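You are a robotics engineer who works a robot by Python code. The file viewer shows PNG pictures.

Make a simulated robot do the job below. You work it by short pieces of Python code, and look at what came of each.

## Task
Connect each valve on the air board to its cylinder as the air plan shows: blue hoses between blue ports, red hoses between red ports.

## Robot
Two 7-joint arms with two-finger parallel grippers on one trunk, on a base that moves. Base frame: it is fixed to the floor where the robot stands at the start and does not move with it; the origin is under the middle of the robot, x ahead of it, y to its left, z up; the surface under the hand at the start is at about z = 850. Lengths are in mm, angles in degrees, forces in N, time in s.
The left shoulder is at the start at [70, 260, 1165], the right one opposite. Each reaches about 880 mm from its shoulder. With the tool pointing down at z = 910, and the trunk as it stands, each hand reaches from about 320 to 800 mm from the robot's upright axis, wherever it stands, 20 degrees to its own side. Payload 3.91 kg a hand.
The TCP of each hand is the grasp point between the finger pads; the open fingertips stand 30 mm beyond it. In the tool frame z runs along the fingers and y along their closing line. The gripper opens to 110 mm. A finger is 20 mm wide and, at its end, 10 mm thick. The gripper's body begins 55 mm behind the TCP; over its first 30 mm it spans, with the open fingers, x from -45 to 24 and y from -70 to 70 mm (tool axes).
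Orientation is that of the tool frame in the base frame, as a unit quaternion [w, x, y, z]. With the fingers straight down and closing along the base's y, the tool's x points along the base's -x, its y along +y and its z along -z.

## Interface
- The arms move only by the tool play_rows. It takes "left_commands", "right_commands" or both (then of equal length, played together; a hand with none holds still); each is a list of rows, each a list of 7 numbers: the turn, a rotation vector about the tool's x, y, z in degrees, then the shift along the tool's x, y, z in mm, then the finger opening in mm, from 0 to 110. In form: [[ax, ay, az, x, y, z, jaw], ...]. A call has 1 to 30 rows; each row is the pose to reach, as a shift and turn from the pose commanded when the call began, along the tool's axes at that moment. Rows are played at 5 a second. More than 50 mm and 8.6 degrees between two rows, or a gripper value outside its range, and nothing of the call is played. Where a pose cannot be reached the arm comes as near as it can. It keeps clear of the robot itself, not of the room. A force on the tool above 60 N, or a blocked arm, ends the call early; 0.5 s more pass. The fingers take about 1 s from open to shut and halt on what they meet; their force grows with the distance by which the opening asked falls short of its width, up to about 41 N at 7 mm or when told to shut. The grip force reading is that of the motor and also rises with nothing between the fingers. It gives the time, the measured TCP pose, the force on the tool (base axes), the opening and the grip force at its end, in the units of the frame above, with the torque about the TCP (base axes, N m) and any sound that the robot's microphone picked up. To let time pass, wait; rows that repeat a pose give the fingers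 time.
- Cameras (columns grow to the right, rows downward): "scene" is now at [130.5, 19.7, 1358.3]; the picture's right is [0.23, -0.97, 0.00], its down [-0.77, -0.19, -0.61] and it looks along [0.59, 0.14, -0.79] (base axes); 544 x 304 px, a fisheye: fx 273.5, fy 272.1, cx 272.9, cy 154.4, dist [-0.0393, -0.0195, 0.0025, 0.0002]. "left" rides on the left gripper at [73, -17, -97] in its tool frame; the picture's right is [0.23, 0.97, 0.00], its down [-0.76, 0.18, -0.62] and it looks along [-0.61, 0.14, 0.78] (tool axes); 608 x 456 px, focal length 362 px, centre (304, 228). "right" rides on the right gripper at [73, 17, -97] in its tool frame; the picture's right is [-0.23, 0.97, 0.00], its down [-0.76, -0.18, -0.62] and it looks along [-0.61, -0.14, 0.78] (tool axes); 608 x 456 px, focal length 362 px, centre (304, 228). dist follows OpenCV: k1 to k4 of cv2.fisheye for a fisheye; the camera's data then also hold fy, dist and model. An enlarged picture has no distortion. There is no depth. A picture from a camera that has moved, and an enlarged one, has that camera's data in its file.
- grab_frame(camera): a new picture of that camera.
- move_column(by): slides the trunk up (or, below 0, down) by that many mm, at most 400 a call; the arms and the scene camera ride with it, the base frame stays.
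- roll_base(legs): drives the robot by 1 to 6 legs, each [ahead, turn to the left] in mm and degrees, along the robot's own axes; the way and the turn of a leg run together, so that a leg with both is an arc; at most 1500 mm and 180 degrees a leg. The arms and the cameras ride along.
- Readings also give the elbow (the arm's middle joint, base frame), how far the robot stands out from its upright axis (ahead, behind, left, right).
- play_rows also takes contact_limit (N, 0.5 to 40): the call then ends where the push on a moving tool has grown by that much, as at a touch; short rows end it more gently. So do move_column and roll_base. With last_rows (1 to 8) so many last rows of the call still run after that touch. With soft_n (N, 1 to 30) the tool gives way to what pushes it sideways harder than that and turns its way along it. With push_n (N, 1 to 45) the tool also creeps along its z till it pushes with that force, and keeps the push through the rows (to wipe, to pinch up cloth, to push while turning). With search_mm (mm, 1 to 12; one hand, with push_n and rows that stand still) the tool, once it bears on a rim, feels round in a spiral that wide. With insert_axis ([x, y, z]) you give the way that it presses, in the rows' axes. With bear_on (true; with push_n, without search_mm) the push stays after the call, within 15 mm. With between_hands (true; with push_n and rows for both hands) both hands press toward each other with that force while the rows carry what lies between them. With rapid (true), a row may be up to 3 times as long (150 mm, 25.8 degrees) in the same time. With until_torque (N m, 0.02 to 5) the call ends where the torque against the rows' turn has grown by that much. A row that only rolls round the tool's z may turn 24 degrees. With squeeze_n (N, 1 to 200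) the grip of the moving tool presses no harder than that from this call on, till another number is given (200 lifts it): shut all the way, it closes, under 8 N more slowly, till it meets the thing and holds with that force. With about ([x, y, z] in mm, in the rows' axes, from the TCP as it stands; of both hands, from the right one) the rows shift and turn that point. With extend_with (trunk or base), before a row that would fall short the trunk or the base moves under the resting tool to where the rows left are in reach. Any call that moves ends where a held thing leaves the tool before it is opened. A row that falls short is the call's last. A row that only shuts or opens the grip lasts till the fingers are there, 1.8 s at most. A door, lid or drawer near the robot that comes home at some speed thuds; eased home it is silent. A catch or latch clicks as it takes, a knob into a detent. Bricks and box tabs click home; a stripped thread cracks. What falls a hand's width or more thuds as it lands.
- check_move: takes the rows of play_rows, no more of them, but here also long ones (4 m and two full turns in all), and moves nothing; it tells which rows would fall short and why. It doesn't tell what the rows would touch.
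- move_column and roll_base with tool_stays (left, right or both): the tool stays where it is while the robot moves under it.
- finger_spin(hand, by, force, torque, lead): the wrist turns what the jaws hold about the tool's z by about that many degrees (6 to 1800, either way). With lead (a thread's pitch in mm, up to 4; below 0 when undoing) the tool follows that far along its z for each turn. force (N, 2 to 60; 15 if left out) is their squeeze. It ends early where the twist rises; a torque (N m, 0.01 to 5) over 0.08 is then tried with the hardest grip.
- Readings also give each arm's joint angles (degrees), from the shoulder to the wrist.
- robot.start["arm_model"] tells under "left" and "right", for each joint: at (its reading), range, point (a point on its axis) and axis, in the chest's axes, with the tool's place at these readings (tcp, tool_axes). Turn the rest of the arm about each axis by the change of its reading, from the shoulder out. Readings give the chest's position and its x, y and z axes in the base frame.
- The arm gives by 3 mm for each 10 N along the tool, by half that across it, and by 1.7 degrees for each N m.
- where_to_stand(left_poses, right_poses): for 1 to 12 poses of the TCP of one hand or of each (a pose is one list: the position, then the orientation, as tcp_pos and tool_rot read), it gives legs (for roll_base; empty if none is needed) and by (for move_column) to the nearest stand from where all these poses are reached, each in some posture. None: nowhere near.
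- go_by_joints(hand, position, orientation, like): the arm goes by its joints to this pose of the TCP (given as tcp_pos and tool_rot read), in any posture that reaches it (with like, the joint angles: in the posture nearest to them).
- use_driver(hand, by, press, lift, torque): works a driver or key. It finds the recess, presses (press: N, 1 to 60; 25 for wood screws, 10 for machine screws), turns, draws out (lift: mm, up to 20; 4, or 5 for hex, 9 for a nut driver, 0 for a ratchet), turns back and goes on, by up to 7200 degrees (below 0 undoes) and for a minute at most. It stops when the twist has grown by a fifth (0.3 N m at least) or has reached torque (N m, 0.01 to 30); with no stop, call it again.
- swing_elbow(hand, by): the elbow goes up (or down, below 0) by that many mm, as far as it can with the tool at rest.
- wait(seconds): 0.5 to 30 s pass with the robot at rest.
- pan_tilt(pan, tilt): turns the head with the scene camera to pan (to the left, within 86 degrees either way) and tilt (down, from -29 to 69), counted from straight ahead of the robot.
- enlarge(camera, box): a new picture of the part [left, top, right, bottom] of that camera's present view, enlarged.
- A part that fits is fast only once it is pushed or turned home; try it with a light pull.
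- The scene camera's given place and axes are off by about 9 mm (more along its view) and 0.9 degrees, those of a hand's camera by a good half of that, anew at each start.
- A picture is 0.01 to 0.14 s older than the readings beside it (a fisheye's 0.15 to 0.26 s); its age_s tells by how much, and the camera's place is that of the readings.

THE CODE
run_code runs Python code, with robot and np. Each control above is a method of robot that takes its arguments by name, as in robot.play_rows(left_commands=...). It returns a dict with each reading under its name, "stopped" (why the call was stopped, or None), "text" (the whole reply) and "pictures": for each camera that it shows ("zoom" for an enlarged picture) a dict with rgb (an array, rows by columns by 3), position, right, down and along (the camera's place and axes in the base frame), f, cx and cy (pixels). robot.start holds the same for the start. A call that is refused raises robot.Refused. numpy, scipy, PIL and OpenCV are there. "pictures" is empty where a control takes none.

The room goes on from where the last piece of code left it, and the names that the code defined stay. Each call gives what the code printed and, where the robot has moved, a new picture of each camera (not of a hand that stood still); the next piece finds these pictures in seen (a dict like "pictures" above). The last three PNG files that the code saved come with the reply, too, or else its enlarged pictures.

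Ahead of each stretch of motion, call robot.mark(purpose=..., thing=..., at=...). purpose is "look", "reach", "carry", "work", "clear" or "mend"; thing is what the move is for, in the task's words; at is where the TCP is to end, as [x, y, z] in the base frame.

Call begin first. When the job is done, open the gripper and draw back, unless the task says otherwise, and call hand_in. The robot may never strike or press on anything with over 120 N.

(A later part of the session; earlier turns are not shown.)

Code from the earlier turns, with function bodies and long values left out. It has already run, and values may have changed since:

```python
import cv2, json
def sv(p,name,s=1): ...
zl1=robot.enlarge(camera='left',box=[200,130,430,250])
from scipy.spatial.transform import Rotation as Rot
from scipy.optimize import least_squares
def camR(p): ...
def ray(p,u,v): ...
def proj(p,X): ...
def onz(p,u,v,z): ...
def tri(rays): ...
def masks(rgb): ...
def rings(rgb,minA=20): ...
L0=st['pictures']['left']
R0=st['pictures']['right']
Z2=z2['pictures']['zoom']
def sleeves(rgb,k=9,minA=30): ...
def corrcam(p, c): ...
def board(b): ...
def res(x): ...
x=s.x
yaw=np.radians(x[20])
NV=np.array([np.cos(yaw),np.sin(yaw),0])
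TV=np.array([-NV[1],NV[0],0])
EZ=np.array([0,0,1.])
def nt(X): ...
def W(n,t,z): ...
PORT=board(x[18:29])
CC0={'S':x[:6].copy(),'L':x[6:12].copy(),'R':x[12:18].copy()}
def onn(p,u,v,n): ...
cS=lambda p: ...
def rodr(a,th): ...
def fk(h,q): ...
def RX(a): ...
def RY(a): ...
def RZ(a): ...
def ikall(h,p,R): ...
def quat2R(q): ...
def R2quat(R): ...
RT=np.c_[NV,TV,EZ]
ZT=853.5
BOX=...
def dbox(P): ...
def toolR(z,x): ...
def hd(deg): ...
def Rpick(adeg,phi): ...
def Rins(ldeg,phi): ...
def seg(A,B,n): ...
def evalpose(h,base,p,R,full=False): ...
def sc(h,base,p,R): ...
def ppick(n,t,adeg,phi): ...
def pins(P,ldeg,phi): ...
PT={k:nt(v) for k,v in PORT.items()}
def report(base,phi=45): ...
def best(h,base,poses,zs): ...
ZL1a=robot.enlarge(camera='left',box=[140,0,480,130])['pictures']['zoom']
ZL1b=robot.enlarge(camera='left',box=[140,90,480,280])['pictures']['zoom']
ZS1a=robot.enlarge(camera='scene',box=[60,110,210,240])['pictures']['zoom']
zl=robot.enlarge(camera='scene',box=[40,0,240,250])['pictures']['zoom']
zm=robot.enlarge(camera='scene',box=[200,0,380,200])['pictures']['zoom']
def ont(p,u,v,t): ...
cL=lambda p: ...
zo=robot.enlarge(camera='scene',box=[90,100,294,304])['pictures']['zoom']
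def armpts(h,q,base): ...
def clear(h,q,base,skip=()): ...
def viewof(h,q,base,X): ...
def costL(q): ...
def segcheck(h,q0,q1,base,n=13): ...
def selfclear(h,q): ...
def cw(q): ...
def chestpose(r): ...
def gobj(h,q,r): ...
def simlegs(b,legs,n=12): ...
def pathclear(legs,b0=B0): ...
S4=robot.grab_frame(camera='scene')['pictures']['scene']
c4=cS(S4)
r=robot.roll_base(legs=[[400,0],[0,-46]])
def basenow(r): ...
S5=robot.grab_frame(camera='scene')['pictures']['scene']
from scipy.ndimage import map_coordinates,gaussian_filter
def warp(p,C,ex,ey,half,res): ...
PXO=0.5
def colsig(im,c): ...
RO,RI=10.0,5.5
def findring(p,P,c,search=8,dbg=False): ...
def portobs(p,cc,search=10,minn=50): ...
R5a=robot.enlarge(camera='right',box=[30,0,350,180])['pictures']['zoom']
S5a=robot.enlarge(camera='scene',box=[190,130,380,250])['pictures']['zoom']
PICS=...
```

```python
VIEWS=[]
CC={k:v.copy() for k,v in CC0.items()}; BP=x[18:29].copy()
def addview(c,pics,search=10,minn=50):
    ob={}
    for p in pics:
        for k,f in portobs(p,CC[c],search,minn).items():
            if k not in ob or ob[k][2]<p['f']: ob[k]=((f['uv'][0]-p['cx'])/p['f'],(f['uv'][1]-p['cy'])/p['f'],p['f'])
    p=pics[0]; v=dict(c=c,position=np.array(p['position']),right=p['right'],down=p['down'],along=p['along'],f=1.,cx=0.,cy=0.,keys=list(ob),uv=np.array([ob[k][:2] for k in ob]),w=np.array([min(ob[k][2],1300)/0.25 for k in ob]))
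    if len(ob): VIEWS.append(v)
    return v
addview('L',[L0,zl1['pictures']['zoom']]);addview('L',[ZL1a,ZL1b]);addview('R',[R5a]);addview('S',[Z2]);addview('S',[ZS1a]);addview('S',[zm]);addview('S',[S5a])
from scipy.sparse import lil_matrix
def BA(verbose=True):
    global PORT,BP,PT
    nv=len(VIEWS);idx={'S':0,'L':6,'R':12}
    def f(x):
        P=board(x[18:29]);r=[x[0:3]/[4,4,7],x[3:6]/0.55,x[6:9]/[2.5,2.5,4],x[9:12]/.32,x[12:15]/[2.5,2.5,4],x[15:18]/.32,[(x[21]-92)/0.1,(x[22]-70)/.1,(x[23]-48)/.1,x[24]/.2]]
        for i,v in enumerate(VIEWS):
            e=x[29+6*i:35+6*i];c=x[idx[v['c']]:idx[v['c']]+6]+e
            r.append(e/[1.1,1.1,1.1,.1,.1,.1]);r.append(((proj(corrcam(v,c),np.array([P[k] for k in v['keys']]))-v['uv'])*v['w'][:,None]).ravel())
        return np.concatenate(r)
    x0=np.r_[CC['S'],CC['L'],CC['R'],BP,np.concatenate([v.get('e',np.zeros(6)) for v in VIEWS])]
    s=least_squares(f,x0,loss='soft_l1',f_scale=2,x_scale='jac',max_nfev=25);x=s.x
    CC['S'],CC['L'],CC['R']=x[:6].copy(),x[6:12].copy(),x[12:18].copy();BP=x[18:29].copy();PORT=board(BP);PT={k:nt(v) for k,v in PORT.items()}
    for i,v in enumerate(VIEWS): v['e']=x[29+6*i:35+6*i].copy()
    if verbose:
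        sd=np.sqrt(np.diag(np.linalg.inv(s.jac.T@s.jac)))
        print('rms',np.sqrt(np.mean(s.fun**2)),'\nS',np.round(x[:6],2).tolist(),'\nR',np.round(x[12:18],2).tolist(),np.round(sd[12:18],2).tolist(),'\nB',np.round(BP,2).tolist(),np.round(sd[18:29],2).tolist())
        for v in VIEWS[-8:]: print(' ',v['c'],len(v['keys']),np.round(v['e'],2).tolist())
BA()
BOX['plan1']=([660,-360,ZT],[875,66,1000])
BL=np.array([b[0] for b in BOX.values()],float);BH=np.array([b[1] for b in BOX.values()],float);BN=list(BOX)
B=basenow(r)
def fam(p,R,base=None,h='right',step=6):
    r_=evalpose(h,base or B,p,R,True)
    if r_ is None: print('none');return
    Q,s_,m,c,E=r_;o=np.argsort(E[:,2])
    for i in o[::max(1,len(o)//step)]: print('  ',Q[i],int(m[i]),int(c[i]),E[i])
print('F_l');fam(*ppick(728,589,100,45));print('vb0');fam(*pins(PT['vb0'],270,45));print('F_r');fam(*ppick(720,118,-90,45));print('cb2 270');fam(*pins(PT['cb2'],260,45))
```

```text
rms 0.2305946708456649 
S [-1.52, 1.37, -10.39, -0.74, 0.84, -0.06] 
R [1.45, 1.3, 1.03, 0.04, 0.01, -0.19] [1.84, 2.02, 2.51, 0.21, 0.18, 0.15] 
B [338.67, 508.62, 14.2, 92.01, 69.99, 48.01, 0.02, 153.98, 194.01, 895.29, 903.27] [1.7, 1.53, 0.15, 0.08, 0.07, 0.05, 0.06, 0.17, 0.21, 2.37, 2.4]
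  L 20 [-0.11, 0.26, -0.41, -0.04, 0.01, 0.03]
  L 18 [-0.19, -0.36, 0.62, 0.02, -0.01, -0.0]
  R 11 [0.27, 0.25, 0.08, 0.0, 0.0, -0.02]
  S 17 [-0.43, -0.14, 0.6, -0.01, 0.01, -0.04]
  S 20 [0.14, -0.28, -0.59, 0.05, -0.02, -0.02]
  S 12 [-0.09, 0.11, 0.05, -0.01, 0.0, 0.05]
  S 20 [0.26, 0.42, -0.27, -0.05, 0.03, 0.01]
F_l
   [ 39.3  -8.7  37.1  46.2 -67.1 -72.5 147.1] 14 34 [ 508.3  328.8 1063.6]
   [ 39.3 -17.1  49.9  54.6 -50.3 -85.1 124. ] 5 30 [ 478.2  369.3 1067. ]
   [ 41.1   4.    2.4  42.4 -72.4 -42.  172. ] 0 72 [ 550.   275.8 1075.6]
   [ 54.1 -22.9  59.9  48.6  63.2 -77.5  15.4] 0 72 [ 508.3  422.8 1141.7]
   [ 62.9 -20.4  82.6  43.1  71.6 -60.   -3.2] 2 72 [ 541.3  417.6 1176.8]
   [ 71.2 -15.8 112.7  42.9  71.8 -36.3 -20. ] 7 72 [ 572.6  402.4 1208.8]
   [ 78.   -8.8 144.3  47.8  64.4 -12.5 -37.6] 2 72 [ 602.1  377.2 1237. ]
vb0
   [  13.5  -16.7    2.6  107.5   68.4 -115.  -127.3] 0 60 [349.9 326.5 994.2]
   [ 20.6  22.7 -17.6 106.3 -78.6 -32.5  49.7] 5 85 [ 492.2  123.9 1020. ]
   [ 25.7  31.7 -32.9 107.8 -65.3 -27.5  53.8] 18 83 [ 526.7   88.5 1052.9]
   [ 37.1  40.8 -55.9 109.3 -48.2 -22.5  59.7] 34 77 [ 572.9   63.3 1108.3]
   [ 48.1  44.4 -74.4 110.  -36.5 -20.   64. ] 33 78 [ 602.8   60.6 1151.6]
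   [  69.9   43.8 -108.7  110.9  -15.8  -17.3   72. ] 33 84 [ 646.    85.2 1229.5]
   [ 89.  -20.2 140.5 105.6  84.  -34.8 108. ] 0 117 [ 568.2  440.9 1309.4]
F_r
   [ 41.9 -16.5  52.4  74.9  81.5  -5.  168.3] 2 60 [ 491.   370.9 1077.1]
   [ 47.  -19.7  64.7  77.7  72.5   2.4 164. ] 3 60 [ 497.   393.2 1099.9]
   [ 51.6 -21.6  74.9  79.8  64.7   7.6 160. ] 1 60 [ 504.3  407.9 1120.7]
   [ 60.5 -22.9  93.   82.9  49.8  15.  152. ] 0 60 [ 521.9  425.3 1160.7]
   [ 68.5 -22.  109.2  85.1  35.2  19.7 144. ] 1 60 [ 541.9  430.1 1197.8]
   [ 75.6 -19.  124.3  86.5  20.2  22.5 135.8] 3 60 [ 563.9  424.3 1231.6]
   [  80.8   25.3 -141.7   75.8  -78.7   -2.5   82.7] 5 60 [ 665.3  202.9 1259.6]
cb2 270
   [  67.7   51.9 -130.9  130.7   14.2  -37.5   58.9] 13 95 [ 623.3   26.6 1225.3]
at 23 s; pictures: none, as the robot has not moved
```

```python
tasks={'F_l':ppick(728,589,100,48),'G_l':ppick(788,660,85,45),'H_l':ppick(888,628,80,45),'I_l':ppick(899,285,70,45),'J_l':ppick(918,165,55,45),
 'F_r':ppick(720,118,-90,45),'Fr75':ppick(720,118,-75,45),'G_r':ppick(750,185,-90,45),'Gr75':ppick(750,185,-75,45),'H_r':ppick(855,154,-85,45),
 'vb0':pins(PT['vb0'],270,45),'vr2':pins(PT['vr2'],270,45),'vr2a':pins(PT['vr2'],330,45),'cr0':pins(PT['cr0'],260,45),'cb2':pins(PT['cb2'],270,45),'cr2':pins(PT['cr2'],270,45),'cr2f':pins(PT['cr2'],230,45),'cb3':pins(PT['cb3'],270,45),'cr3':pins(PT['cr3'],270,45)}
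print(' '*22,' '.join('%4s'%k for k in tasks))
for n,t in ((116,380),(80,362),(50,347)):
  for th in (27,37,47):
    for z in (1260,1340,1425):
        print('%22s'%str((n,t,th,z)),' '.join('%4d'%sc('right',(n,t,th,z),*v) for v in tasks.values()))
```

```text
F_l  G_l  H_l  I_l  J_l  F_r Fr75  G_r Gr75  H_r  vb0  vr2 vr2a  cr0  cb2  cr2 cr2f  cb3  cr3
  (116, 380, 27, 1260)   39   33   11   12  -30    5    3    4    1   14   23   25   29   13    5  -99  -99    3  -99
  (116, 380, 27, 1340)   38   26  -99   12  -30    8    3    6    4   19   34   35   30   24   16    8   -4   14    6
  (116, 380, 27, 1425)   25  -99  -99    5  -30   11   12   15   12  -99   46   46   31   35   31   24   -4   30   22
  (116, 380, 37, 1260)   39   41   24    7  -30   13   11   10    8   20   12   18   31    6  -99  -99  -99  -99  -99
  (116, 380, 37, 1340)   39   41   17   12  -30   15   10   12    8   23   26   28   33   17  -99    4   -2  -99    4
  (116, 380, 37, 1425)   39   20  -99   12  -30   16   12   15   11   25   40   41   35   31   26   20   -2   26   20
  (116, 380, 47, 1260)   39   41   24    2  -30   22   18   19   13   28    9  -99   28  -99  -99  -99  -99  -99  -99
  (116, 380, 47, 1340)   39   41   24   12  -30   21   17   18   15   30   20   23   34  -99    7    2  -99  -99    4
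  (116, 380, 47, 1425)   39   38    1   12  -30   21   18   21   16   26   34   37   41   26   23   18    7   25   20
   (80, 362, 27, 1260)   38   24  -99   12  -30    6    3    6    2   20   32   33   28   19  -99    1  -99    8  -99
   (80, 362, 27, 1340)   31  -99  -99   12  -30   10    6    9    5   13   41   42   28   29   22   13    6   20  -99
   (80, 362, 27, 1425)  -99  -99  -99  -99  -99   15   16   18   23  -99   49   51   20   34   36   28   10   34   26
   (80, 362, 37, 1260)   39   41   14   12  -30   15   10   13    9   24   23   26   30  -99    5  -99  -99    4  -99
   (80, 362, 37, 1340)   39   29  -99   12  -30   16   11   15   10   28   33   35   31   22   16    8    2   15    7
   (80, 362, 37, 1425)   28  -99  -99  -99  -99   19   14   19   14  -99   46   47   33   35   31   24    8   30   23
   (80, 362, 47, 1260)   39   41   24    8  -30   22   19   19   15   31   16   20   29    4    0  -99  -99    2  -99
   (80, 362, 47, 1340)   39   41   17   12  -30   24   19   22   18   28   26   29   33   15  -99    4    0   11    6
   (80, 362, 47, 1425)   39   22  -99   12  -30   24   20   20   18   23   40   42   38   29   27   21   14   27   21
   (50, 347, 27, 1260)   32  -99  -99   12  -30    8    4    8    4   15   39   40   24   25   17    6  -99  -99    2
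   (50, 347, 27, 1340)   14  -99  -99  -99  -99   11    8   12    7  -99   48   48   21   34   28   18    9   25    8
   (50, 347, 27, 1425)  -99  -99  -99  -99  -99   20   22    1   24  -99   47   55    7   34   41   32   25   38   29
   (50, 347, 37, 1260)   39   30  -99   12  -30   16   12   14   10   29   30   31   26   16  -99    0  -99    8  -99
   (50, 347, 37, 1340)   36    4  -99   12  -30   18   14   17   12   18   39   40   30   27   21  -99    5   19   10
   (50, 347, 37, 1425)    5  -99  -99  -99  -99   21   17   19   22  -99   51   52   25   39   35   27   20   34   26
   (50, 347, 47, 1260)   39   41   19   12  -30   23   20   22   17   34   22   25   28    8    4  -99  -99    5  -99
   (50, 347, 47, 1340)   39   33  -99   12  -30   25   20   24   19   27   32   35   32   19   16    7    1   17    7
   (50, 347, 47, 1425)   31  -99  -99  -99  -99   23   22   20   22  -99   45   47   36   33   31   24   18   30   24
at 23 s; pictures: none, as the robot has not moved
```

```python
robot.mark(purpose='reach',thing='blue hose behind the board',at=[252,790,1391])
r=robot.move_column(by=75)
r=robot.roll_base(legs=[[0,18.5]])
r=robot.pan_tilt(pan=-36,tilt=60)
B=basenow(r);print(B,r['right_tcp_pos'],r['stopped'])
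print('F_l');fam(*ppick(728,589,100,48),step=10);print('vb0');fam(*pins(PT['vb0'],270,48),step=10);print('F_r');fam(*ppick(720,118,-90,45),step=10);print('cb2 270');fam(*pins(PT['cb2'],260,45),step=10)
```

```text
[np.float64(114.81471982978833), np.float64(382.9928460303237), np.float64(45.14859565062803), 1413.9] [248.3, 796.4, 1391.1] None
F_l
   [ 25.9   6.3  42.2  54.  -76.  -60.  157.5] 8 61 [ 522.3  336.1 1087.8]
   [ 28.2   1.5  54.1  54.9 -74.4 -70.3 148. ] 9 47 [ 510.2  362.3 1089.6]
   [ 31.3  -4.6  67.   58.8 -66.3 -81.6 132. ] 17 39 [ 493.3  397.9 1096.1]
   [ 34.7 -13.3  72.7  69.  -30.3 -90.   94. ] 9 60 [ 463.3  446.9 1110.9]
   [  24.5   29.5  -15.5   60.9  -61.1  -15.4 -168. ] 4 78 [ 592.   240.1 1122.9]
   [ 41.3 -12.7  64.9  64.5  50.4 -87.7  24. ] 10 78 [ 490.4  471.1 1140.5]
   [  30.9   38.9  -43.5   65.6  -46.5   -1.4 -152. ] 20 78 [ 630.3  219.2 1161.4]
   [ 53.1  -7.8  85.8  54.9  74.5 -70.  -11.4] 9 78 [ 548.7  479.6 1188.2]
   [ 59.6  -4.5 103.4  54.1  75.9 -55.6 -24. ] 8 78 [ 577.1  478.7 1215.9]
   [ 65.8   0.1 122.6  55.5  73.2 -40.  -35.4] 10 78 [ 605.8  470.2 1243.6]
   [ 71.4   7.  144.   58.8  66.3 -23.4 -48. ] 2 78 [ 637.9  449.3 1271.3]
vb0
   [ -5.4  13.1  24.2 106.2 -81.6 -32.5  24.7] 2 91 [ 414.   175.6 1047.4]
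   [ -8.2  21.8  13.4 107.6 -69.4 -27.8  28. ] 14 109 [ 438.5  131.3 1064.5]
   [  14.9  -22.6   46.9  108.4   61.8 -115.  -149.6] 0 109 [ 339.7  416.4 1073.2]
   [ -9.4  31.    2.1 108.8 -57.1 -23.8  32. ] 26 109 [ 471.8   95.3 1089.6]
   [ -8.6  39.6  -9.1 109.7 -45.6 -20.9  36. ] 34 109 [ 507.4   72.1 1118.2]
   [ -5.4  47.6 -21.4 110.4 -34.7 -18.7  40. ] 33 109 [ 543.8   60.5 1148.7]
   [  0.8  54.6 -36.  110.8 -23.9 -17.2  44. ] 33 109 [ 579.5   59.5 1180.1]
   [  60.2  -20.4  138.7  108.4  -61.9 -115.  -104.2] 0 103 [ 481.9  543.  1213.9]
   [  43.6   63.3 -102.1  111.2    7.7  -16.    56. ] 32 108 [ 671.   113.3 1267. ]
   [  67.5   56.1 -139.8  110.7   26.5  -17.5   63.1] 7 109 [ 705.1  178.4 1304.9]
F_r
   [  -0.9   23.3   27.8   78.7  -65.  -115.   -11.5] 0 60 [ 479.6  149.8 1071.9]
   [  -5.    26.4   20.    82.9  -44.8 -111.4  -24. ] 3 60 [ 474.4  124.  1078.4]
   [  -8.3   30.5    9.9   85.8  -18.6 -109.4  -40. ] 5 60 [ 476.3   99.2 1089.5]
   [ 34.   -4.5  73.7  77.2  70.7 -11.4 172. ] 0 60 [ 503.2  405.1 1104.3]
   [  -7.4   38.5  -12.1   84.9   29.7 -110.   -69.2] 5 60 [ 505.9   80.7 1112.4]
   [  -4.4   41.2  -21.9   82.5   47.3 -111.8  -80. ] 3 54 [ 523.5   84.  1120.4]
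   [   0.3   43.7  -33.4   78.8   65.  -115.   -91. ] 0 40 [ 544.2   92.9 1128.7]
   [ 48.5  -5.4 100.7  82.2  48.9   2.5 158.5] 13 60 [ 542.5  451.8 1158.1]
   [ 58.1  -2.3 118.7  84.7  31.8   8.6 148. ] 20 60 [ 578.2  463.5 1200.8]
   [  53.8   52.5 -109.7   73.7  -82.1  -22.5   78.9] 1 60 [ 688.6  191.  1255.8]
   [  59.1   50.9 -120.8   75.3  -77.3  -17.5   81.6] 6 60 [ 695.9  206.3 1267.1]
   [  67.8   45.8 -141.4   78.3  -66.7   -8.2   88. ] 5 60 [ 706.1  243.4 1286.7]
cb2 270
   [-25.8   3.   35.8 123.4 -79.4 -32.5  22.8] 4 120 [ 275.9  122.4 1063.6]
   [-30.1  10.3  26.5 123.9 -67.2 -31.   24. ] 16 120 [ 292.4   77.1 1080.3]
   [-32.8  16.9  19.2 124.2 -57.2 -30.   25.2] 19 120 [ 313.5   44.2 1096.4]
   [-35.9  31.8   3.4 124.7 -36.  -28.4  28. ] 19 120 [ 375.7   -7.9 1136.1]
   [-33.7  47.1 -15.4 125.  -14.5 -27.5  31.1] 19 120 [ 455.4  -28.2 1177.9]
   [-31.7  51.2 -21.7 125.1  -8.5 -27.3  32. ] 18 120 [ 478.8  -27.9 1189.6]
   [ -7.2  65.4 -64.  125.   17.8 -27.5  36. ] 18 120 [ 577.7    8.2 1231.1]
   [ -6.7  65.5 -64.6 125.   18.1 -27.5  36. ] 18 120 [ 578.7    8.8 1231.5]
   [  40.6   62.7 -130.6  124.5   46.5  -29.1   40. ] 16 98 [ 657.5   98.4 1253.2]
at 28 s; pictures: scene, right, left
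```

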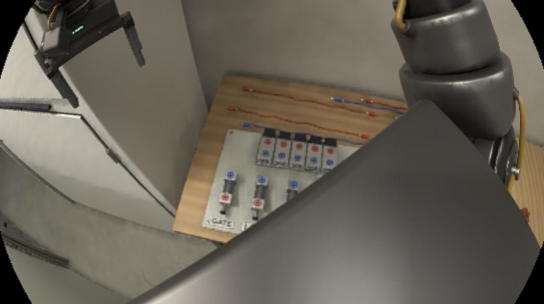

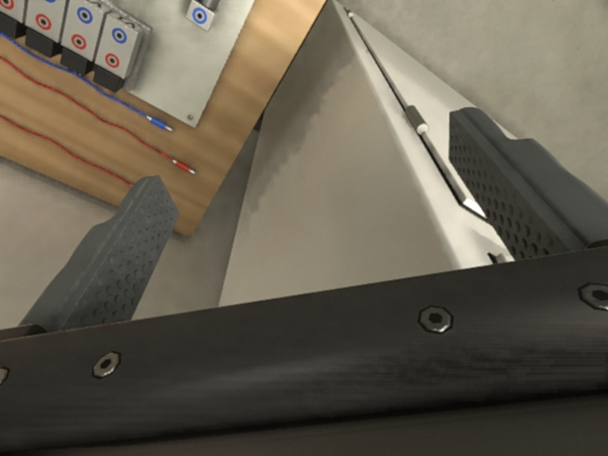

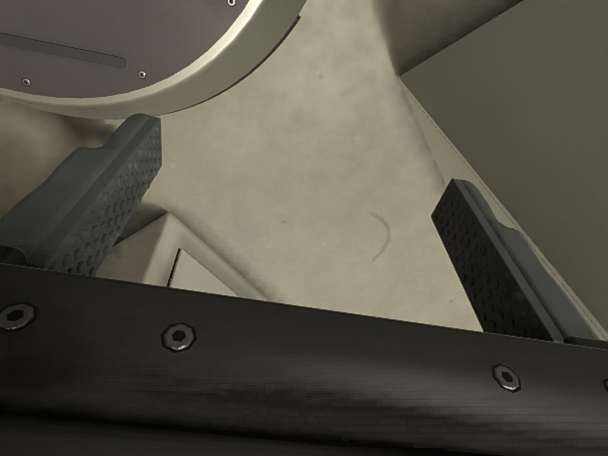

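```python
BOX['lwall']=([440,825,0],[2000,2000,2500])
BL=np.array([b[0] for b in BOX.values()],float);BH=np.array([b[1] for b in BOX.values()],float);BN=list(BOX)
def ppick(n,t,adeg,phi,h=0):
    R=Rpick(adeg,phi); return np.array([n,t,ZT+10*np.cos(np.radians(phi))+h])-30*R[:,2],R
def pins(P,ldeg,phi,h=0):
    R=Rins(ldeg,phi); return P+[0,0,15+h]-30*R[:,2],R
def nearq(p,R,qref,base=None,minm=8,w=np.array([1,1,.7,1,1,1,.5])):
    r_=evalpose('right',base or B,p,R,True)
    if r_ is None: return None
    Q,s_,m,c,E=r_; d=np.linalg.norm((Q-qref)*w,axis=1)+8*np.maximum(0,minm-s_); i=np.argmin(d); return Q[i],s_[i]
pG=ppick(788,660,87,45,70);fam(*pG,step=10)
qR=np.array(r['right_joint angles']);qG,_=nearq(*pG,np.array([31,39,-43,66,-46,-1,-152]),minm=18);print(qG,_)
print(segcheck('right',qR,qG,B))
for f in np.linspace(0,1,7): q=qR+(qG-qR)*f; P,_=armpts('right',q,B);print(q,P[-2],clear('right',q,B))
```

```text
[ 32.1   4.9  34.9  58.1 -65.2 -57.5 168.7] 3 122 [ 540.2  370.7 1109.6]
   [ 35.3  -4.1  52.9  61.1 -57.5 -71.9 148. ] 18 106 [ 512.2  417.1 1115.4]
   [ 38.  -10.1  61.6  65.5 -43.1 -79.1 128. ] 12 107 [ 492.5  450.2 1125.9]
   [ 40.7 -14.7  64.8  69.4 -20.1 -82.7 104. ] 8 122 [ 478.2  477.4 1139.7]
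   [  35.    31.4  -27.6   63.2  -51.2  -15.2 -148. ] 24 122 [ 629.1  269.4 1159.1]
   [ 49.6 -16.4  67.8  66.6  38.  -80.3  48. ] 6 130 [ 497.3  510.8 1182.5]
   [  46.1   40.3  -61.5   67.3  -34.5   -2.5 -128.2] 43 130 [ 670.   254.7 1212.3]
   [ 63.6 -11.6  92.1  58.7  63.8 -62.8   8. ] 11 130 [ 553.9  520.5 1245.6]
   [ 70.5  -7.7 109.6  57.9  65.7 -50.   -6.3] 15 123 [ 582.3  515.2 1277.3]
   [ 76.8  -2.  129.3  59.   63.  -35.8 -20. ] 17 115 [ 613.   500.1 1308.1]
   [  80.5   33.7 -145.8   69.8   15.9    3.8  -80. ] 1 130 [ 709.6  335.5 1334.8]
[  38.7   35.6  -40.9   65.   -45.    -9.3 -140. ] 32.0
(np.float64(-55.363387319421236), np.float64(157.40640205313036), np.float64(0.0))
[ 137.6   -1.5 -111.3   94.2  -63.1   45.8 -172.3] [ 412.7  715.9 1360. ] (np.float64(42.32994317296933), 'lwall', np.int64(18))
[ 121.1    4.7  -99.6   89.3  -60.1   36.6 -166.9] [ 389.3  777.9 1340.3] (np.float64(2.437041530505212), 'lwall', np.int64(28))
[ 104.6   10.9  -87.8   84.5  -57.1   27.4 -161.5] [ 409.7  834.  1327.7] (np.float64(-44.57938003052459), 'lwall', np.int64(18))
[  88.1   17.1  -76.1   79.6  -54.    18.3 -156.2] [ 482.7  873.1 1292.3] (np.float64(-52.26983195343644), 'lwall', np.int64(33))
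[  71.7   23.2  -64.4   74.7  -51.     9.1 -150.8] [ 594.2  872.7 1211.1] (np.float64(-47.73740214983377), 'lwall', np.int64(35))
[  55.2   29.4  -52.7   69.9  -48.    -0.1 -145.4] [ 713.6  808.2 1083.9] (np.float64(16.824503496219222), 'lwall', np.int64(35))
[  38.7   35.6  -40.9   65.   -45.    -9.3 -140. ] [808.6 666.  937.7] (np.float64(67.84036426658865), 'valve', np.int64(14))
at 28 s; pictures: none, as the robot has not moved
```

```python
from scipy.spatial.transform import Slerp
def meas(r,h='right'): return RT.T@np.array(r[h+'_tcp_pos']),RT.T@quat2R(r[h+'_tool_rot'])
CMD=meas(r); JAW=110.; LAST=r
def rang(A,B_): return np.degrees(np.linalg.norm(Rot.from_matrix(A.T@B_).as_rotvec()))
def dense(keys,n=40,pivot=30):
    """keys: poses (p,R) in the table frame; the fingertip goes straight, corners are rounded a little"""
    P=[];Rs=[]
    for (p0,R0),(p1,R1) in zip(keys[:-1],keys[1:]):
        sl=Slerp([0,1],Rot.from_matrix([R0,R1]));f0=p0+pivot*R0[:,2];f1=p1+pivot*R1[:,2]
        for s in np.linspace(0,1,n,endpoint=False):
            R=sl(s).as_matrix();P.append(f0+(f1-f0)*s-pivot*R[:,2]);Rs.append(R)
    return list(zip(P,Rs))+[keys[-1]]
def timed(D,vmax=42,wmax=7.6,ease=True):
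    c=np.r_[0,np.cumsum([max(np.linalg.norm(b[0]-a[0])/vmax,rang(a[1],b[1])/wmax,1e-6) for a,b in zip(D[:-1],D[1:])])]
    T=c[-1]
    if ease and T>2.2:
        n=int(np.ceil(T+1.4)); w=np.ones(n);w[0]=.55;w[-1]=.35;w[-2]=.75
    elif ease:
        n=int(np.ceil(T+0.8)); w=np.ones(n)
        if n>1: w[-1]=.6
    else: n=int(np.ceil(T-1e-6));w=np.ones(n)
    out=[]
    for s in np.cumsum(w)/w.sum()*T:
        i=min(np.searchsorted(c,s,side='right')-1,len(D)-2);f=min(1,(s-c[i])/(c[i+1]-c[i]))
        out.append((D[i][0]+(D[i+1][0]-D[i][0])*f,Slerp([0,1],Rot.from_matrix([D[i][1],D[i+1][1]]))(f).as_matrix()))
    return out
def torows(poses,jaw,start=None):
    p0,R0=start or CMD;jaw=np.broadcast_to(jaw,len(poses))
    return [list(map(float,np.r_[np.degrees(Rot.from_matrix(R0.T@R).as_rotvec()),R0.T@(p-p0),j])) for (p,R),j in zip(poses,jaw)]
def track(poses,q=None,verbose=False):
    q=np.array(LAST['right_joint angles']) if q is None else q;worst=(99,0);jump=0;cl=(999,'')
    for i,(p,R) in enumerate(poses):
        a=nearq(p,R,q)
        if a is None: print('row',i,'no IK');continue
        jump=max(jump,np.abs(a[0]-q).max());q=a[0];worst=min(worst,(a[1],i));c=clear('right',q,B);cl=min(cl,(c[0],c[1],i))
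        if verbose: print(i,q,int(a[1]),c[:2])
    print('rows',len(poses),'worst margin',worst,'jump',round(jump),'clear',cl,'end q',q);return q
def play(poses,jaw=None,**kw):
    global CMD,JAW,LAST
    jaw=np.broadcast_to(JAW if jaw is None else jaw,len(poses))
    for i in range(0,len(poses),30):
        r=robot.play_rows(right_commands=torows(poses[i:i+30],jaw[i:i+30]),**kw);LAST=r
        m=meas(r);tgt=poses[i:i+30][-1];JAW=float(jaw[i:i+30][-1])
        if r['stopped'] or np.linalg.norm(m[0]-tgt[0])>6 or rang(m[1],tgt[1])>2 or 'push_n' in kw:
            CMD=m;print('OFF/STOP',r['stopped'],m[0]-tgt[0],round(rang(m[1],tgt[1]),1));extra(r);break
        CMD=tgt
    print('t',r['time_s'],'err',m[0]-tgt[0],round(rang(m[1],tgt[1]),2),'F',RT.T@np.array(r['right_wrist_force']),'jaw',r['right_gripper_width'],r['right_grasp_force'],'q',r['right_joint angles']);
    if not r['stopped']: extra(r)
    return r
def extra(r):
    for l in r['text'].split('\n'):
        if not l.startswith(('time_s','left_','right_','trunk travel','robot x','stands out','chest ','head pan','left joints','right joints')) and l.strip(): print('   >',l)
def chk(poses,jaw=None): return robot.check_move(right_commands=torows(poses[:30],JAW if jaw is None else jaw))['text']
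P_=timed(dense([CMD,pG]));track(P_,verbose=True);print(chk(P_))
```

```text
0 [ 141.4   -1.2 -121.4   97.   -48.1   47.5 -164. ] 8 (np.float64(35.6743911744306), 'lwall')
1 [ 136.3    3.3 -119.2   98.7  -50.9   42.5 -160. ] 12 (np.float64(39.48483371658426), 'lwall')
2 [ 131.4    7.7 -117.4  100.1  -52.7   37.8 -156. ] 16 (np.float64(44.89251630180502), 'lwall')
3 [ 127.2   11.9 -116.5  101.3  -53.    33.5 -152. ] 20 (np.float64(51.79227212789647), 'lwall')
4 [ 124.2   15.5 -117.7  102.4  -50.7   30.  -147.6] 24 (np.float64(60.18911753237421), 'lwall')
5 [ 120.9   19.2 -118.3  103.1  -49.1   26.4 -144. ] 28 (np.float64(69.91583679517203), 'lwall')
6 [ 118.8   22.1 -121.   103.5  -45.    23.5 -140. ] 25 (np.float64(80.89107320989115), 'lwall')
7 [ 114.5   25.9 -119.9  103.1  -44.7   20.  -137.6] 27 (np.float64(89.09827414270023), 'lwall')
8 [ 112.3   28.6 -122.3  102.7  -40.5   17.5 -134.2] 24 (np.float64(94.96116075282043), 'lwall')
9 [ 109.1   31.5 -123.   101.8  -37.6   15.  -131.6] 23 (np.float64(102.19994750280136), 'lwall')
10 [ 105.1   34.4 -122.1  100.3  -35.8   12.5 -129.5] 24 (np.float64(109.98725294907763), 'lwall')
11 [ 100.1   37.5 -119.4   98.5  -34.9   10.1 -128. ] 27 (np.float64(119.30478715249296), 'lwall')
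12 [  98.6   38.6 -123.5   96.7  -28.2    9.2 -124. ] 23 (np.float64(128.0809154342794), 'lwall')
13 [  93.7   40.7 -120.9   94.1  -26.4    7.5 -122.1] 26 (np.float64(131.43766504465316), 'lwall')
14 [  88.8   42.4 -118.3   91.3  -24.2    6.3 -120. ] 28 (np.float64(135.59834915595957), 'lwall')
15 [  85.8   42.8 -119.6   88.2  -19.     5.8 -116. ] 27 (np.float64(139.79951873920288), 'lwall')
16 [  82.3   43.  -119.7   84.7  -14.5    5.4 -112. ] 27 (np.float64(120.15081022654866), 'valve')
17 [  78.3   42.9 -118.7   80.6  -10.8    5.1 -108. ] 28 (np.float64(99.92432780689327), 'valve')
18 [  74.    42.4 -116.8   76.1   -7.8    5.  -104. ] 30 (np.float64(82.1414750380071), 'valve')
19 [  71.4   41.5 -116.7   72.3   -4.8    5.2 -100. ] 30 (np.float64(71.56029275956365), 'valve')
20 [  68.8   41.4 -113.2   70.4   -5.6    5.2 -100. ] 33 (np.float64(67.7928904347844), 'valve')
rows 21 worst margin (np.float64(8.0), 0) jump 15 clear (np.float64(35.6743911744306), 'lwall', 0) end q [  68.8   41.4 -113.2   70.4   -5.6    5.2 -100. ]
every row is in reach
at 28 s; pictures: scene
```

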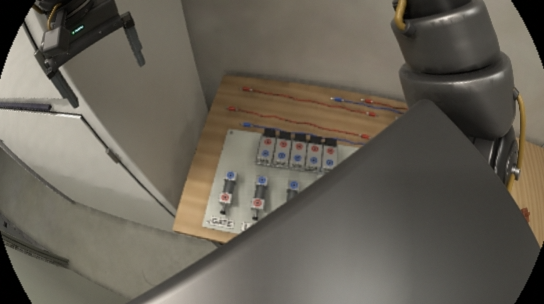

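```python
def mark(purpose,thing,p): robot.mark(purpose=purpose,thing=thing,at=[float(a) for a in RT@p])
mark('reach','red hose for V1',ppick(788,660,87,45)[0])
r=play(P_,np.linspace(110,36,len(P_)))
def hz(box=(200,20,440,200)): return robot.enlarge(camera='right',box=list(box))['pictures']['zoom']
def hfull(): return robot.grab_frame(camera='right')['pictures']['right']
p=hfull();print(proj(corrcam(p,CC['R']),W(788,660,860)))
```

```text
t 32.4 err [-1.6  1.  -0.5] 0.25 F [ 0.9 -0.2 -0.3] jaw 36.3 0.0 q [63.5, 42.7, -102.1, 71.1, -11.7, 3.8, -106.2]
[[324.4 200.8]]
at 32 s; pictures: scene, right
```

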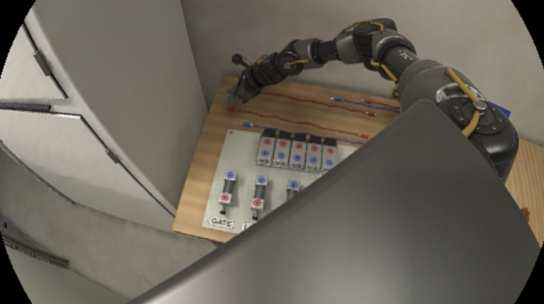

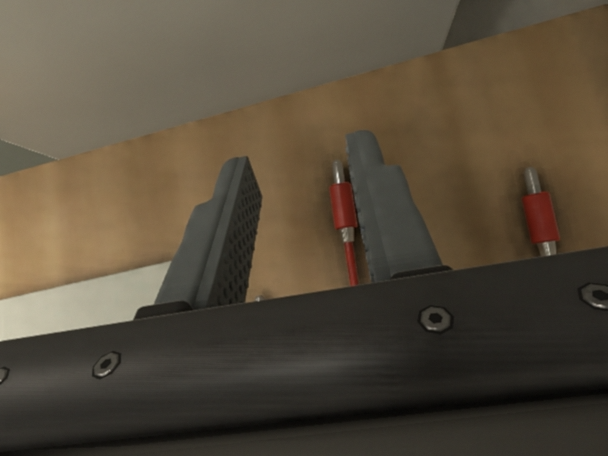

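```python
def tcam(p,c='R'):
    """picture with corrected camera, in the table frame"""
    q=corrcam(p,CC[c])
    for k in ('position','right','down','along'): q[k]=RT.T@q[k]
    return q
def topview(p,n,t,z,half=45,res=0.12,adeg=90,c='R'):
    a=hd(adeg);b=np.cross(EZ,a)
    im,g=warp(tcam(p,c),np.array([n,t,z]),-b,-a,half,res);return im,g
def grid(im,g,step=10):
    im=im.copy()
    for v in np.arange(-200,201,step):
        if g[0]<=v<=g[-1]:
            i=int(round((v-g[0])/(g[1]-g[0])));col=(255,255,0) if v==0 else (0,255,255)
            im[i,::6]=col;im[::6,i]=col
    return im
z=hz((270,130,420,270));im,g=topview(z,797,660,860);z_=hz((470,140,608,280));im2,g=topview(z_,888,628,860)
sv(np.hstack([grid(im,g),grid(im2,g)]),'a.png'); sv(hz((190,100,430,300)),'b.png',1.5)
```

```text
at 32 s; pictures: a.png, b.png
```

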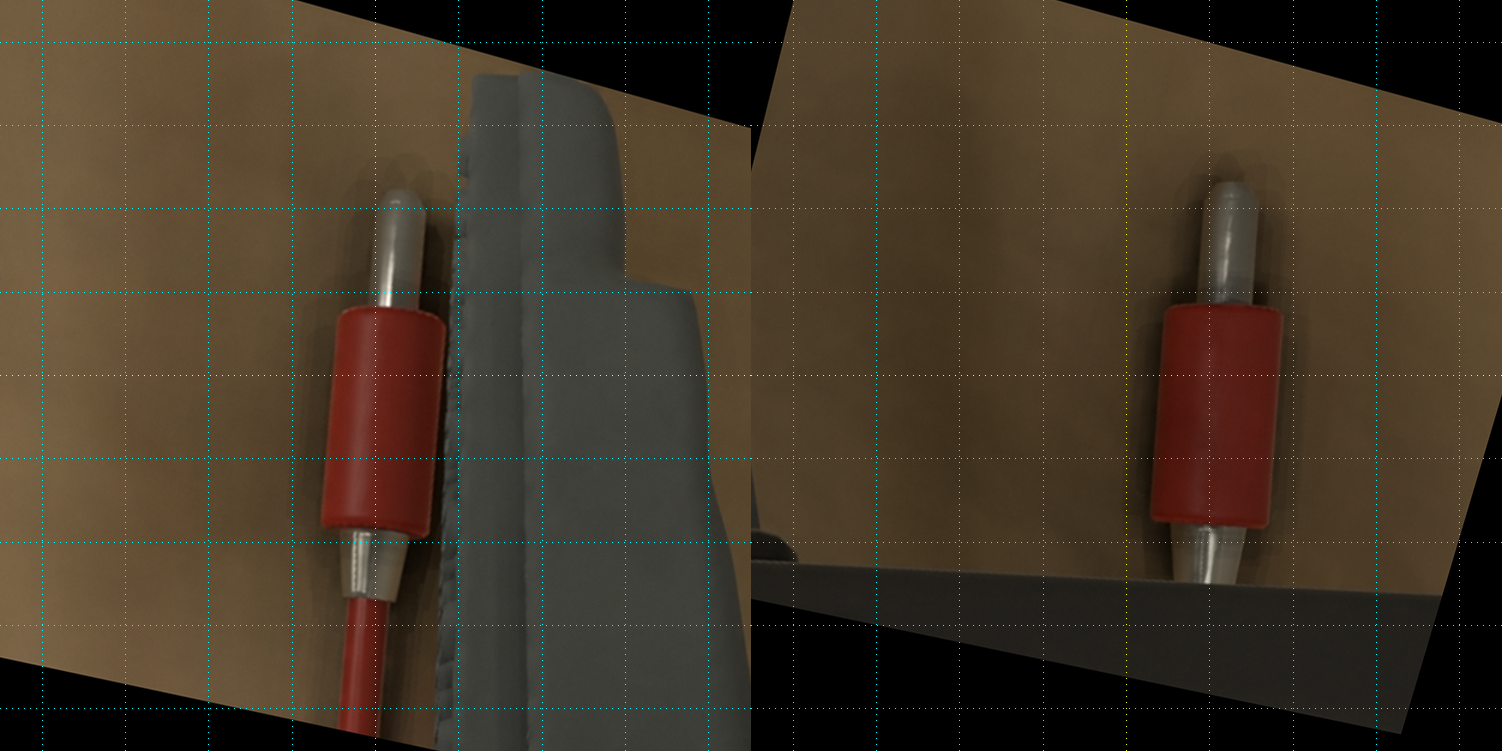

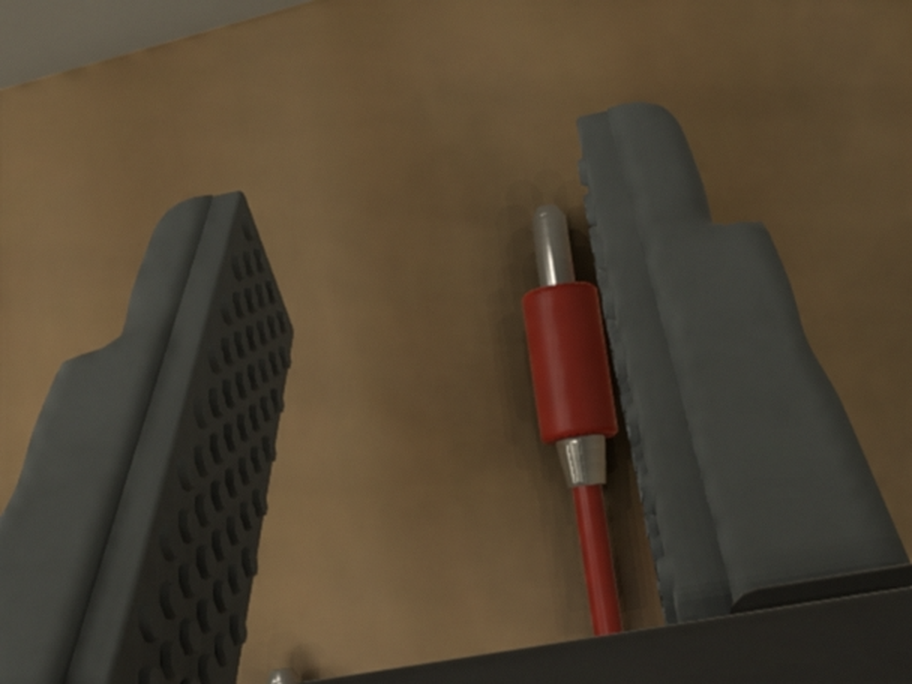

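```python
def toolcam(p,r=None):
    """camera in the tool frame (no pose noise)"""
    q=dict(p);q['position']=np.array([73,17,-97.]);q['right'],q['down'],q['along']=RCAM.T
    return corrcam(q,CC['R'])
zz=np.array([-0.61,-0.14,0.78]);
Rt=quat2R(LAST['right_tool_rot']);pf=hfull()
print(Rt.T@(pf['position']-np.array(LAST['right_tcp_pos'])),np.round(Rt.T@camR(pf),4).tolist())
RCAM=Rt.T@camR(pf);U_,_,V_=np.linalg.svd(RCAM);RCAM=U_@V_
zb_=hz((190,100,430,300));tc=toolcam(zb_)
print(proj(tc,[[10,-18.15,30],[-10,-18.15,30],[10,18.15,30],[10,28.15,30]])*1.5)
print('board corner',onz(tcam(pf),170,263,859.5))
print('R5a',[onz(tcam(R5a),*uv,860) for uv in ((456,286),(513,358),(464,433))])
print('S5a',[onz(tcam(S5a,'S'),*uv,860) for uv in ((127,118),(83,74),(122,19))])
zs=robot.enlarge(camera='scene',box=[200,70,370,240])['pictures']['zoom']
o=portobs(zs,CC['S']);print(len(o),np.mean([f['d'] for f in o.values()],0))
print(meas(LAST),CMD, RT.T@pf['position'])
```

```text
[ 71.6  16.5 -98.6] [[-0.2278, -0.7616, -0.6066], [0.9736, -0.1788, -0.1413], [-0.0008, -0.6229, 0.7823]]
[[248.8 209.4]
 [299.8 350.3]
 [562.5 143.1]
 [653.1 123.9]]
board corner [685.2 644.8 859.5]
R5a [array([732.6, 587.1, 860. ]), array([793. , 652.9, 860. ]), array([893.2, 624.8, 860. ])]
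S5a [array([731.1, 591.1, 860. ]), array([792.3, 658.8, 860. ]), array([892. , 629.3, 860. ])]
15 [ 1.6 -0.3]
(array([785.3, 639.8, 951.3]), array([[ 0. ,  1. ,  0. ],
       [ 0.7, -0.1,  0.7],
       [ 0.7, -0. , -0.7]])) (array([786.9, 638.8, 951.8]), array([[ 0. ,  1. ,  0. ],
       [ 0.7, -0.1,  0.7],
       [ 0.7, -0. , -0.7]])) [ 801.2  619.5 1071.5]
at 32 s; pictures: 066_zoom.png, 067_zoom.png
```

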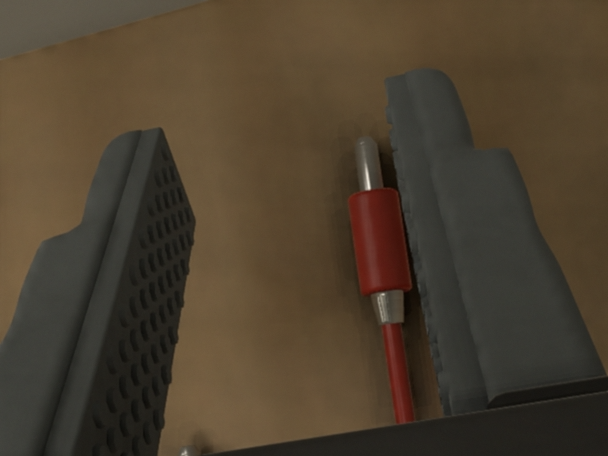

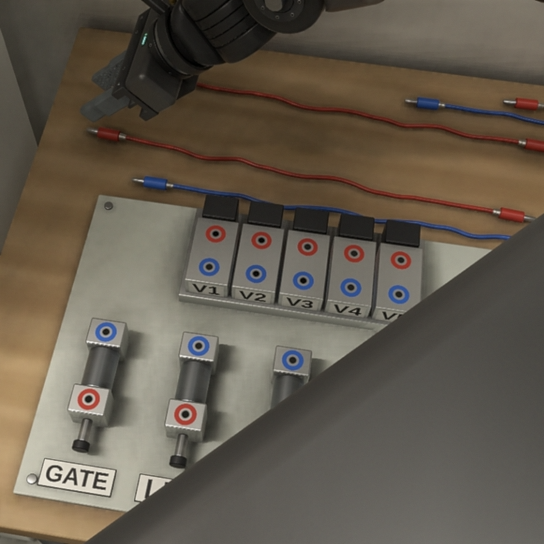

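```python
zf1=hz((215,145,285,235));zf2=hz((330,120,400,190))
sv(np.hstack([zf1['rgb'],zf2['rgb']]),'a.png')
print(zf1['f'],zf1['cx'],zf1['cy'],zf2['f'],zf2['cx'],zf2['cy'])
a_=cv2.resize(R0['rgb'][165:225,130:190],None,fx=9,fy=9,interpolation=cv2.INTER_CUBIC);b_=cv2.resize(R0['rgb'][100:180,440:500],None,fx=6.75,fy=6.75,interpolation=cv2.INTER_CUBIC)
sv(np.hstack([a_,b_]),'b.png')
```

```text
1832.4 577.6 420.5 2355.9 -93.4 703.5
at 32 s; pictures: a.png, b.png
```

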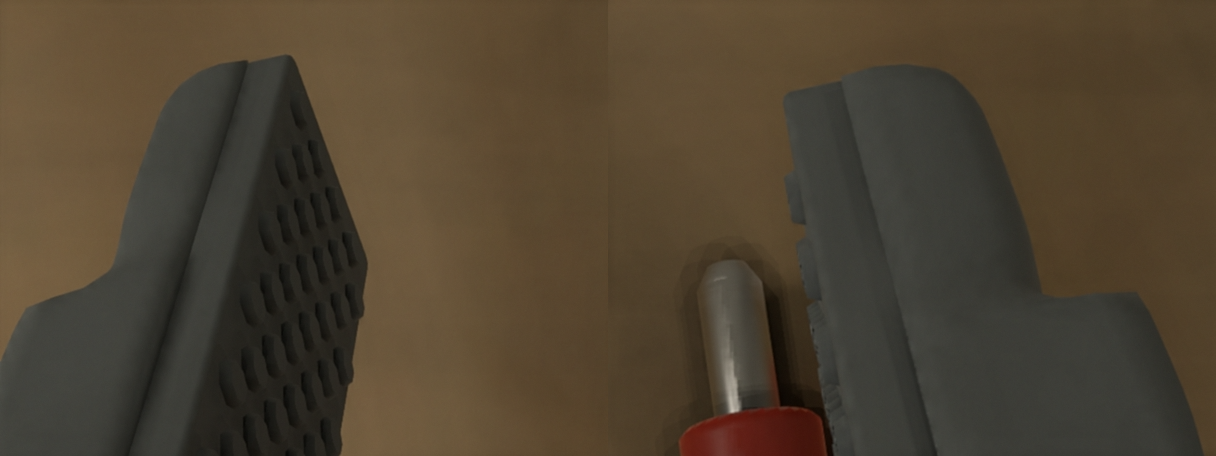

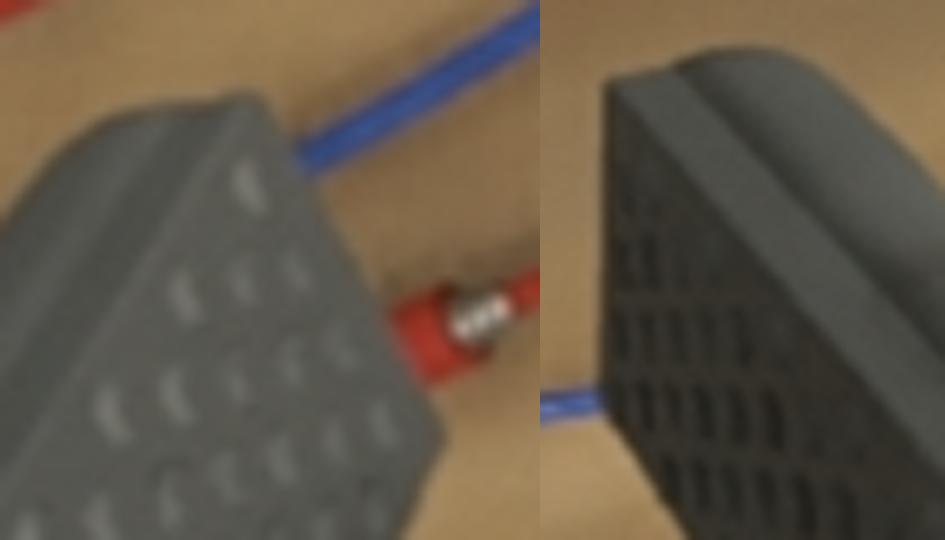

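```python
FING=[(zf1,36.3,10,-1,291,53),(zf1,36.3,-10,-1,367,265),(zf2,36.3,10,1,175,93),(R0,110.1,10,-1,158.3,175),(R0,110.1,-10,-1,179.4,213.3),(R0,110.1,10,1,449.3,112.1),(R0,110.1,-10,1,449.2,160.7)]
FD=np.zeros(3)
def fingres(c,fd):
    r=[]
    for p,j,x_,s_,u,v in FING:
        q=dict(f=p['f'],cx=p['cx'],cy=p['cy'],position=np.array([73,17,-97.]),right=RCAM[:,0],down=RCAM[:,1],along=RCAM[:,2])
        r.append((proj(corrcam(q,c),[x_*(1+fd[1]/10),s_*(j/2+fd[0]),30+fd[2]])[0]-[u,v])/(p['f']/362*0.5))
    return np.r_[np.concatenate(r),fd/[1.5,.4,.4]]
def BA(verbose=True):
    global PORT,BP,PT,FD
    idx={'S':0,'L':6,'R':12}
    def f(x):
        P=board(x[18:29]);r=[x[0:3]/[4,4,7],x[3:6]/0.55,x[6:9]/[2.5,2.5,4],x[9:12]/.32,x[12:15]/[2.5,2.5,4],x[15:18]/.32,[(x[21]-92)/0.05,(x[22]-70)/.05,(x[23]-48)/.05,x[24]/.1,(x[25]-154)/.1,(x[26]-194)/.1,(x[28]-x[27]-8)/.1],fingres(x[12:18],x[-3:])]
        for i,v in enumerate(VIEWS):
            e=x[29+6*i:35+6*i];c=x[idx[v['c']]:idx[v['c']]+6]+e
            r.append(e/[1.3,1.3,1.3,.13,.13,.13]);r.append(((proj(corrcam(v,c),np.array([P[k] for k in v['keys']]))-v['uv'])*v['w'][:,None]).ravel())
        return np.concatenate(r)
    x0=np.r_[CC['S'],CC['L'],CC['R'],BP,np.concatenate([v.get('e',np.zeros(6)) for v in VIEWS]),FD]
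    s=least_squares(f,x0,loss='soft_l1',f_scale=2,x_scale='jac',max_nfev=25);x=s.x
    CC['S'],CC['L'],CC['R']=x[:6].copy(),x[6:12].copy(),x[12:18].copy();BP=x[18:29].copy();PORT=board(BP);PT={k:nt(v) for k,v in PORT.items()};FD=x[-3:].copy()
    for i,v in enumerate(VIEWS): v['e']=x[29+6*i:35+6*i].copy()
    if verbose:
        sd=np.sqrt(np.diag(np.linalg.inv(s.jac.T@s.jac)))
        print('rms',np.sqrt(np.mean(s.fun**2)),'\nS',np.round(x[:6],2).tolist(),'\nR',np.round(x[12:18],2).tolist(),np.round(sd[12:18],2).tolist(),'\nB',np.round(BP,2).tolist(),np.round(sd[[18,19,20,27]],2).tolist(),'FD',np.round(FD,2).tolist(),fingres(CC['R'],FD))
        for v in VIEWS[-8:]: print(' ',v['c'],len(v['keys']),np.round(v['e'],2).tolist())
addview('S',[zs]);BA()
def ccam(p,pose=None):
    """hand picture with the camera placed by the commanded pose (table frame)"""
    q=toolcam(p);P,R=pose or CMD
    q['position']=P+R@q['position']
    for k in ('right','down','along'): q[k]=R@q[k]
    return q
def plugview(q,n,t,z=None,adeg=90,half=40,res=0.12):
    a=hd(adeg);b=np.cross(EZ,a);return warp(q,np.array([n,t,ZT+6.5 if z is None else z]),-b,-a,half,res)
def findplug(q,n,t,adeg,col,z=None,half=34):
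    im,g=plugview(q,n,t,z,adeg,half,0.15);m=(colsig(cv2.GaussianBlur(im,(0,0),1),col)>(0.62 if col=='r' else 0.35)).astype(np.uint8)
    m=cv2.morphologyEx(m,cv2.MORPH_CLOSE,np.ones((7,7),np.uint8));m2=cv2.morphologyEx(m,cv2.MORPH_OPEN,cv2.getStructuringElement(cv2.MORPH_ELLIPSE,(45,45)))
    m=cv2.dilate(m2,np.ones((17,17),np.uint8))&m
    k,lab,stt,cen=cv2.connectedComponentsWithStats(m)
    if k<2: sv(im,'plug.png');print('no plug');return None
    i=1+np.argmin(np.linalg.norm(cen[1:]-len(g)/2,axis=1));ys,xs=np.nonzero(lab==i);P=np.c_[g[xs],g[ys]]
    (cx,cy),(w,h),an=cv2.minAreaRect(P.astype(np.float32))
    if w>h: w,h=h,w;an+=90
    u=np.array([np.sin(np.radians(an)),-np.cos(np.radians(an))]);u*=-np.sign(u[1])
    a=hd(adeg);b=np.cross(EZ,a);C=np.array([n,t,0])-b*cx-a*cy;d=-b*u[0]-a*u[1]
    box=((cv2.boxPoints(((cx,cy),(w,h),an))-g[0])/0.15).astype(np.int32);im=im.copy();cv2.polylines(im,[box],True,(0,255,0),1);sv(im,'plug.png')
    out=(C[0],C[1],np.degrees(np.arctan2(d[1],d[0])));print('plug',np.round(out,1),'size',round(w,2),round(h,2),'fill',round(len(P)*.0225/(w*h),2));return out
g_=findplug(ccam(z),798,654,87,'r')
```

```text
rms 0.2538335777561215 
S [-1.89, 1.24, -7.49, -0.75, 0.89, -0.03] 
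R [1.18, 3.3, 5.53, 0.15, -0.05, -0.16] [0.45, 0.58, 0.65, 0.21, 0.16, 0.09] 
B [340.77, 509.38, 14.15, 92.01, 70.0, 48.01, 0.01, 153.99, 194.0, 893.11, 901.11] [1.43, 1.24, 0.12, 1.48] FD [0.64, -0.29, -0.02] [-0.2  0.2  0.  -0.1  0.3  0.4 -0.2 -0.5  0.4  0.5  0.6 -0.1 -1.  -0.2  0.4 -0.7 -0.1]
  L 20 [-0.15, 0.27, -0.27, -0.04, 0.01, 0.04]
  L 18 [-0.19, -0.32, 0.79, 0.01, -0.02, 0.01]
  R 11 [0.35, -0.11, -0.55, 0.04, 0.01, -0.02]
  S 17 [-0.6, -0.2, 0.57, -0.0, -0.0, -0.03]
  S 20 [-0.04, -0.27, -0.69, 0.06, -0.03, -0.01]
  S 12 [0.4, 0.35, -0.07, -0.04, 0.07, 0.05]
  S 20 [0.3, 0.06, -0.1, -0.03, 0.02, 0.02]
  S 15 [-0.27, 0.2, 0.05, -0.02, -0.02, -0.04]
plug [801.2 653.6  85.6] size 9.13 26.46 fill 0.83
at 32 s; pictures: plug.png
```

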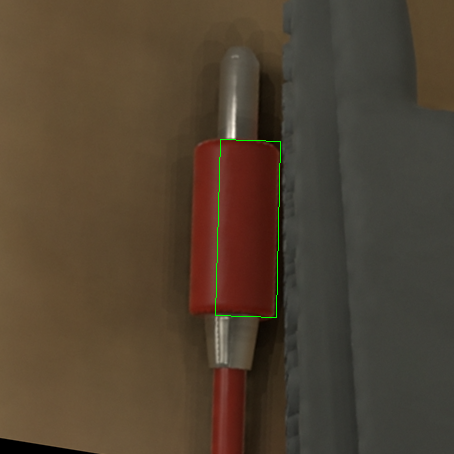

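```python
def sleevemask(im,col):
    f=cv2.GaussianBlur(im,(0,0),1).astype(float)+3
    return ((f[...,0]-f[...,1])/(f[...,0]+f[...,1])>0.28) if col=='r' else ((f[...,2]-f[...,0])/(f[...,2]+f[...,0])>0.14)
def findplug(q,n,t,adeg,col,z=None,half=34):
    im,g=plugview(q,n,t,z,adeg,half,0.15);m=sleevemask(im,col).astype(np.uint8)
    m=cv2.morphologyEx(m,cv2.MORPH_CLOSE,np.ones((7,7),np.uint8));m2=cv2.morphologyEx(m,cv2.MORPH_OPEN,cv2.getStructuringElement(cv2.MORPH_ELLIPSE,(55,55)))
    m=cv2.dilate(m2,np.ones((19,19),np.uint8))&m
    k,lab,stt,cen=cv2.connectedComponentsWithStats(m)
    if k<2: sv(im,'plug.png');print('no plug');return None
    i=1+np.argmin(np.linalg.norm(cen[1:]-len(g)/2,axis=1));ys,xs=np.nonzero(lab==i);P=np.c_[g[xs],g[ys]]
    (cx,cy),(w,h),an=cv2.minAreaRect(P.astype(np.float32))
    if w>h: w,h=h,w;an+=90
    u=np.array([np.sin(np.radians(an)),-np.cos(np.radians(an))]);u*=-np.sign(u[1])
    a=hd(adeg);b=np.cross(EZ,a);C=np.array([n,t,0])-b*cx-a*cy;d=-b*u[0]-a*u[1]
    box=((cv2.boxPoints(((cx,cy),(w,h),an))-g[0])/0.15).astype(np.int32);im=im.copy();cv2.polylines(im,[box],True,(0,255,0),1);sv(im,'plug.png')
    out=(C[0],C[1],np.degrees(np.arctan2(d[1],d[0])));print('plug',np.round(out,1),'size',round(w,2),round(h,2),'fill',round(len(P)*.0225/(w*h),2));return out
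ZT=851.5
g_=findplug(ccam(z),798,654,87,'r')
def gp(g_,phi,h=0,adv=1.0,da=0):
    a=hd(g_[2]);return ppick(g_[0]+adv*a[0],g_[1]+adv*a[1],g_[2]+da,phi,h)
P_=timed(dense([CMD,gp(g_,45,35),gp(g_,45,8)]),vmax=22)
r=play(P_,34)
zz=hz((190,100,430,300));g2=findplug(ccam(zz),*g_,'r');sv(zz,'a.png')
```

```text
plug [799.3 654.   85. ] size 13.43 27.88 fill 0.94
t 33.9 err [-1.1  1.2 -1.5] 0.37 F [ 0.8 -0.  -0.5] jaw 34.0 0.0 q [56.4, 36.3, -101.7, 56.0, -6.1, 9.6, -108.0]
plug [798.  654.2  84.1] size 13.87 28.33 fill 0.92
at 34 s; pictures: scene, right, plug.png, a.png
```

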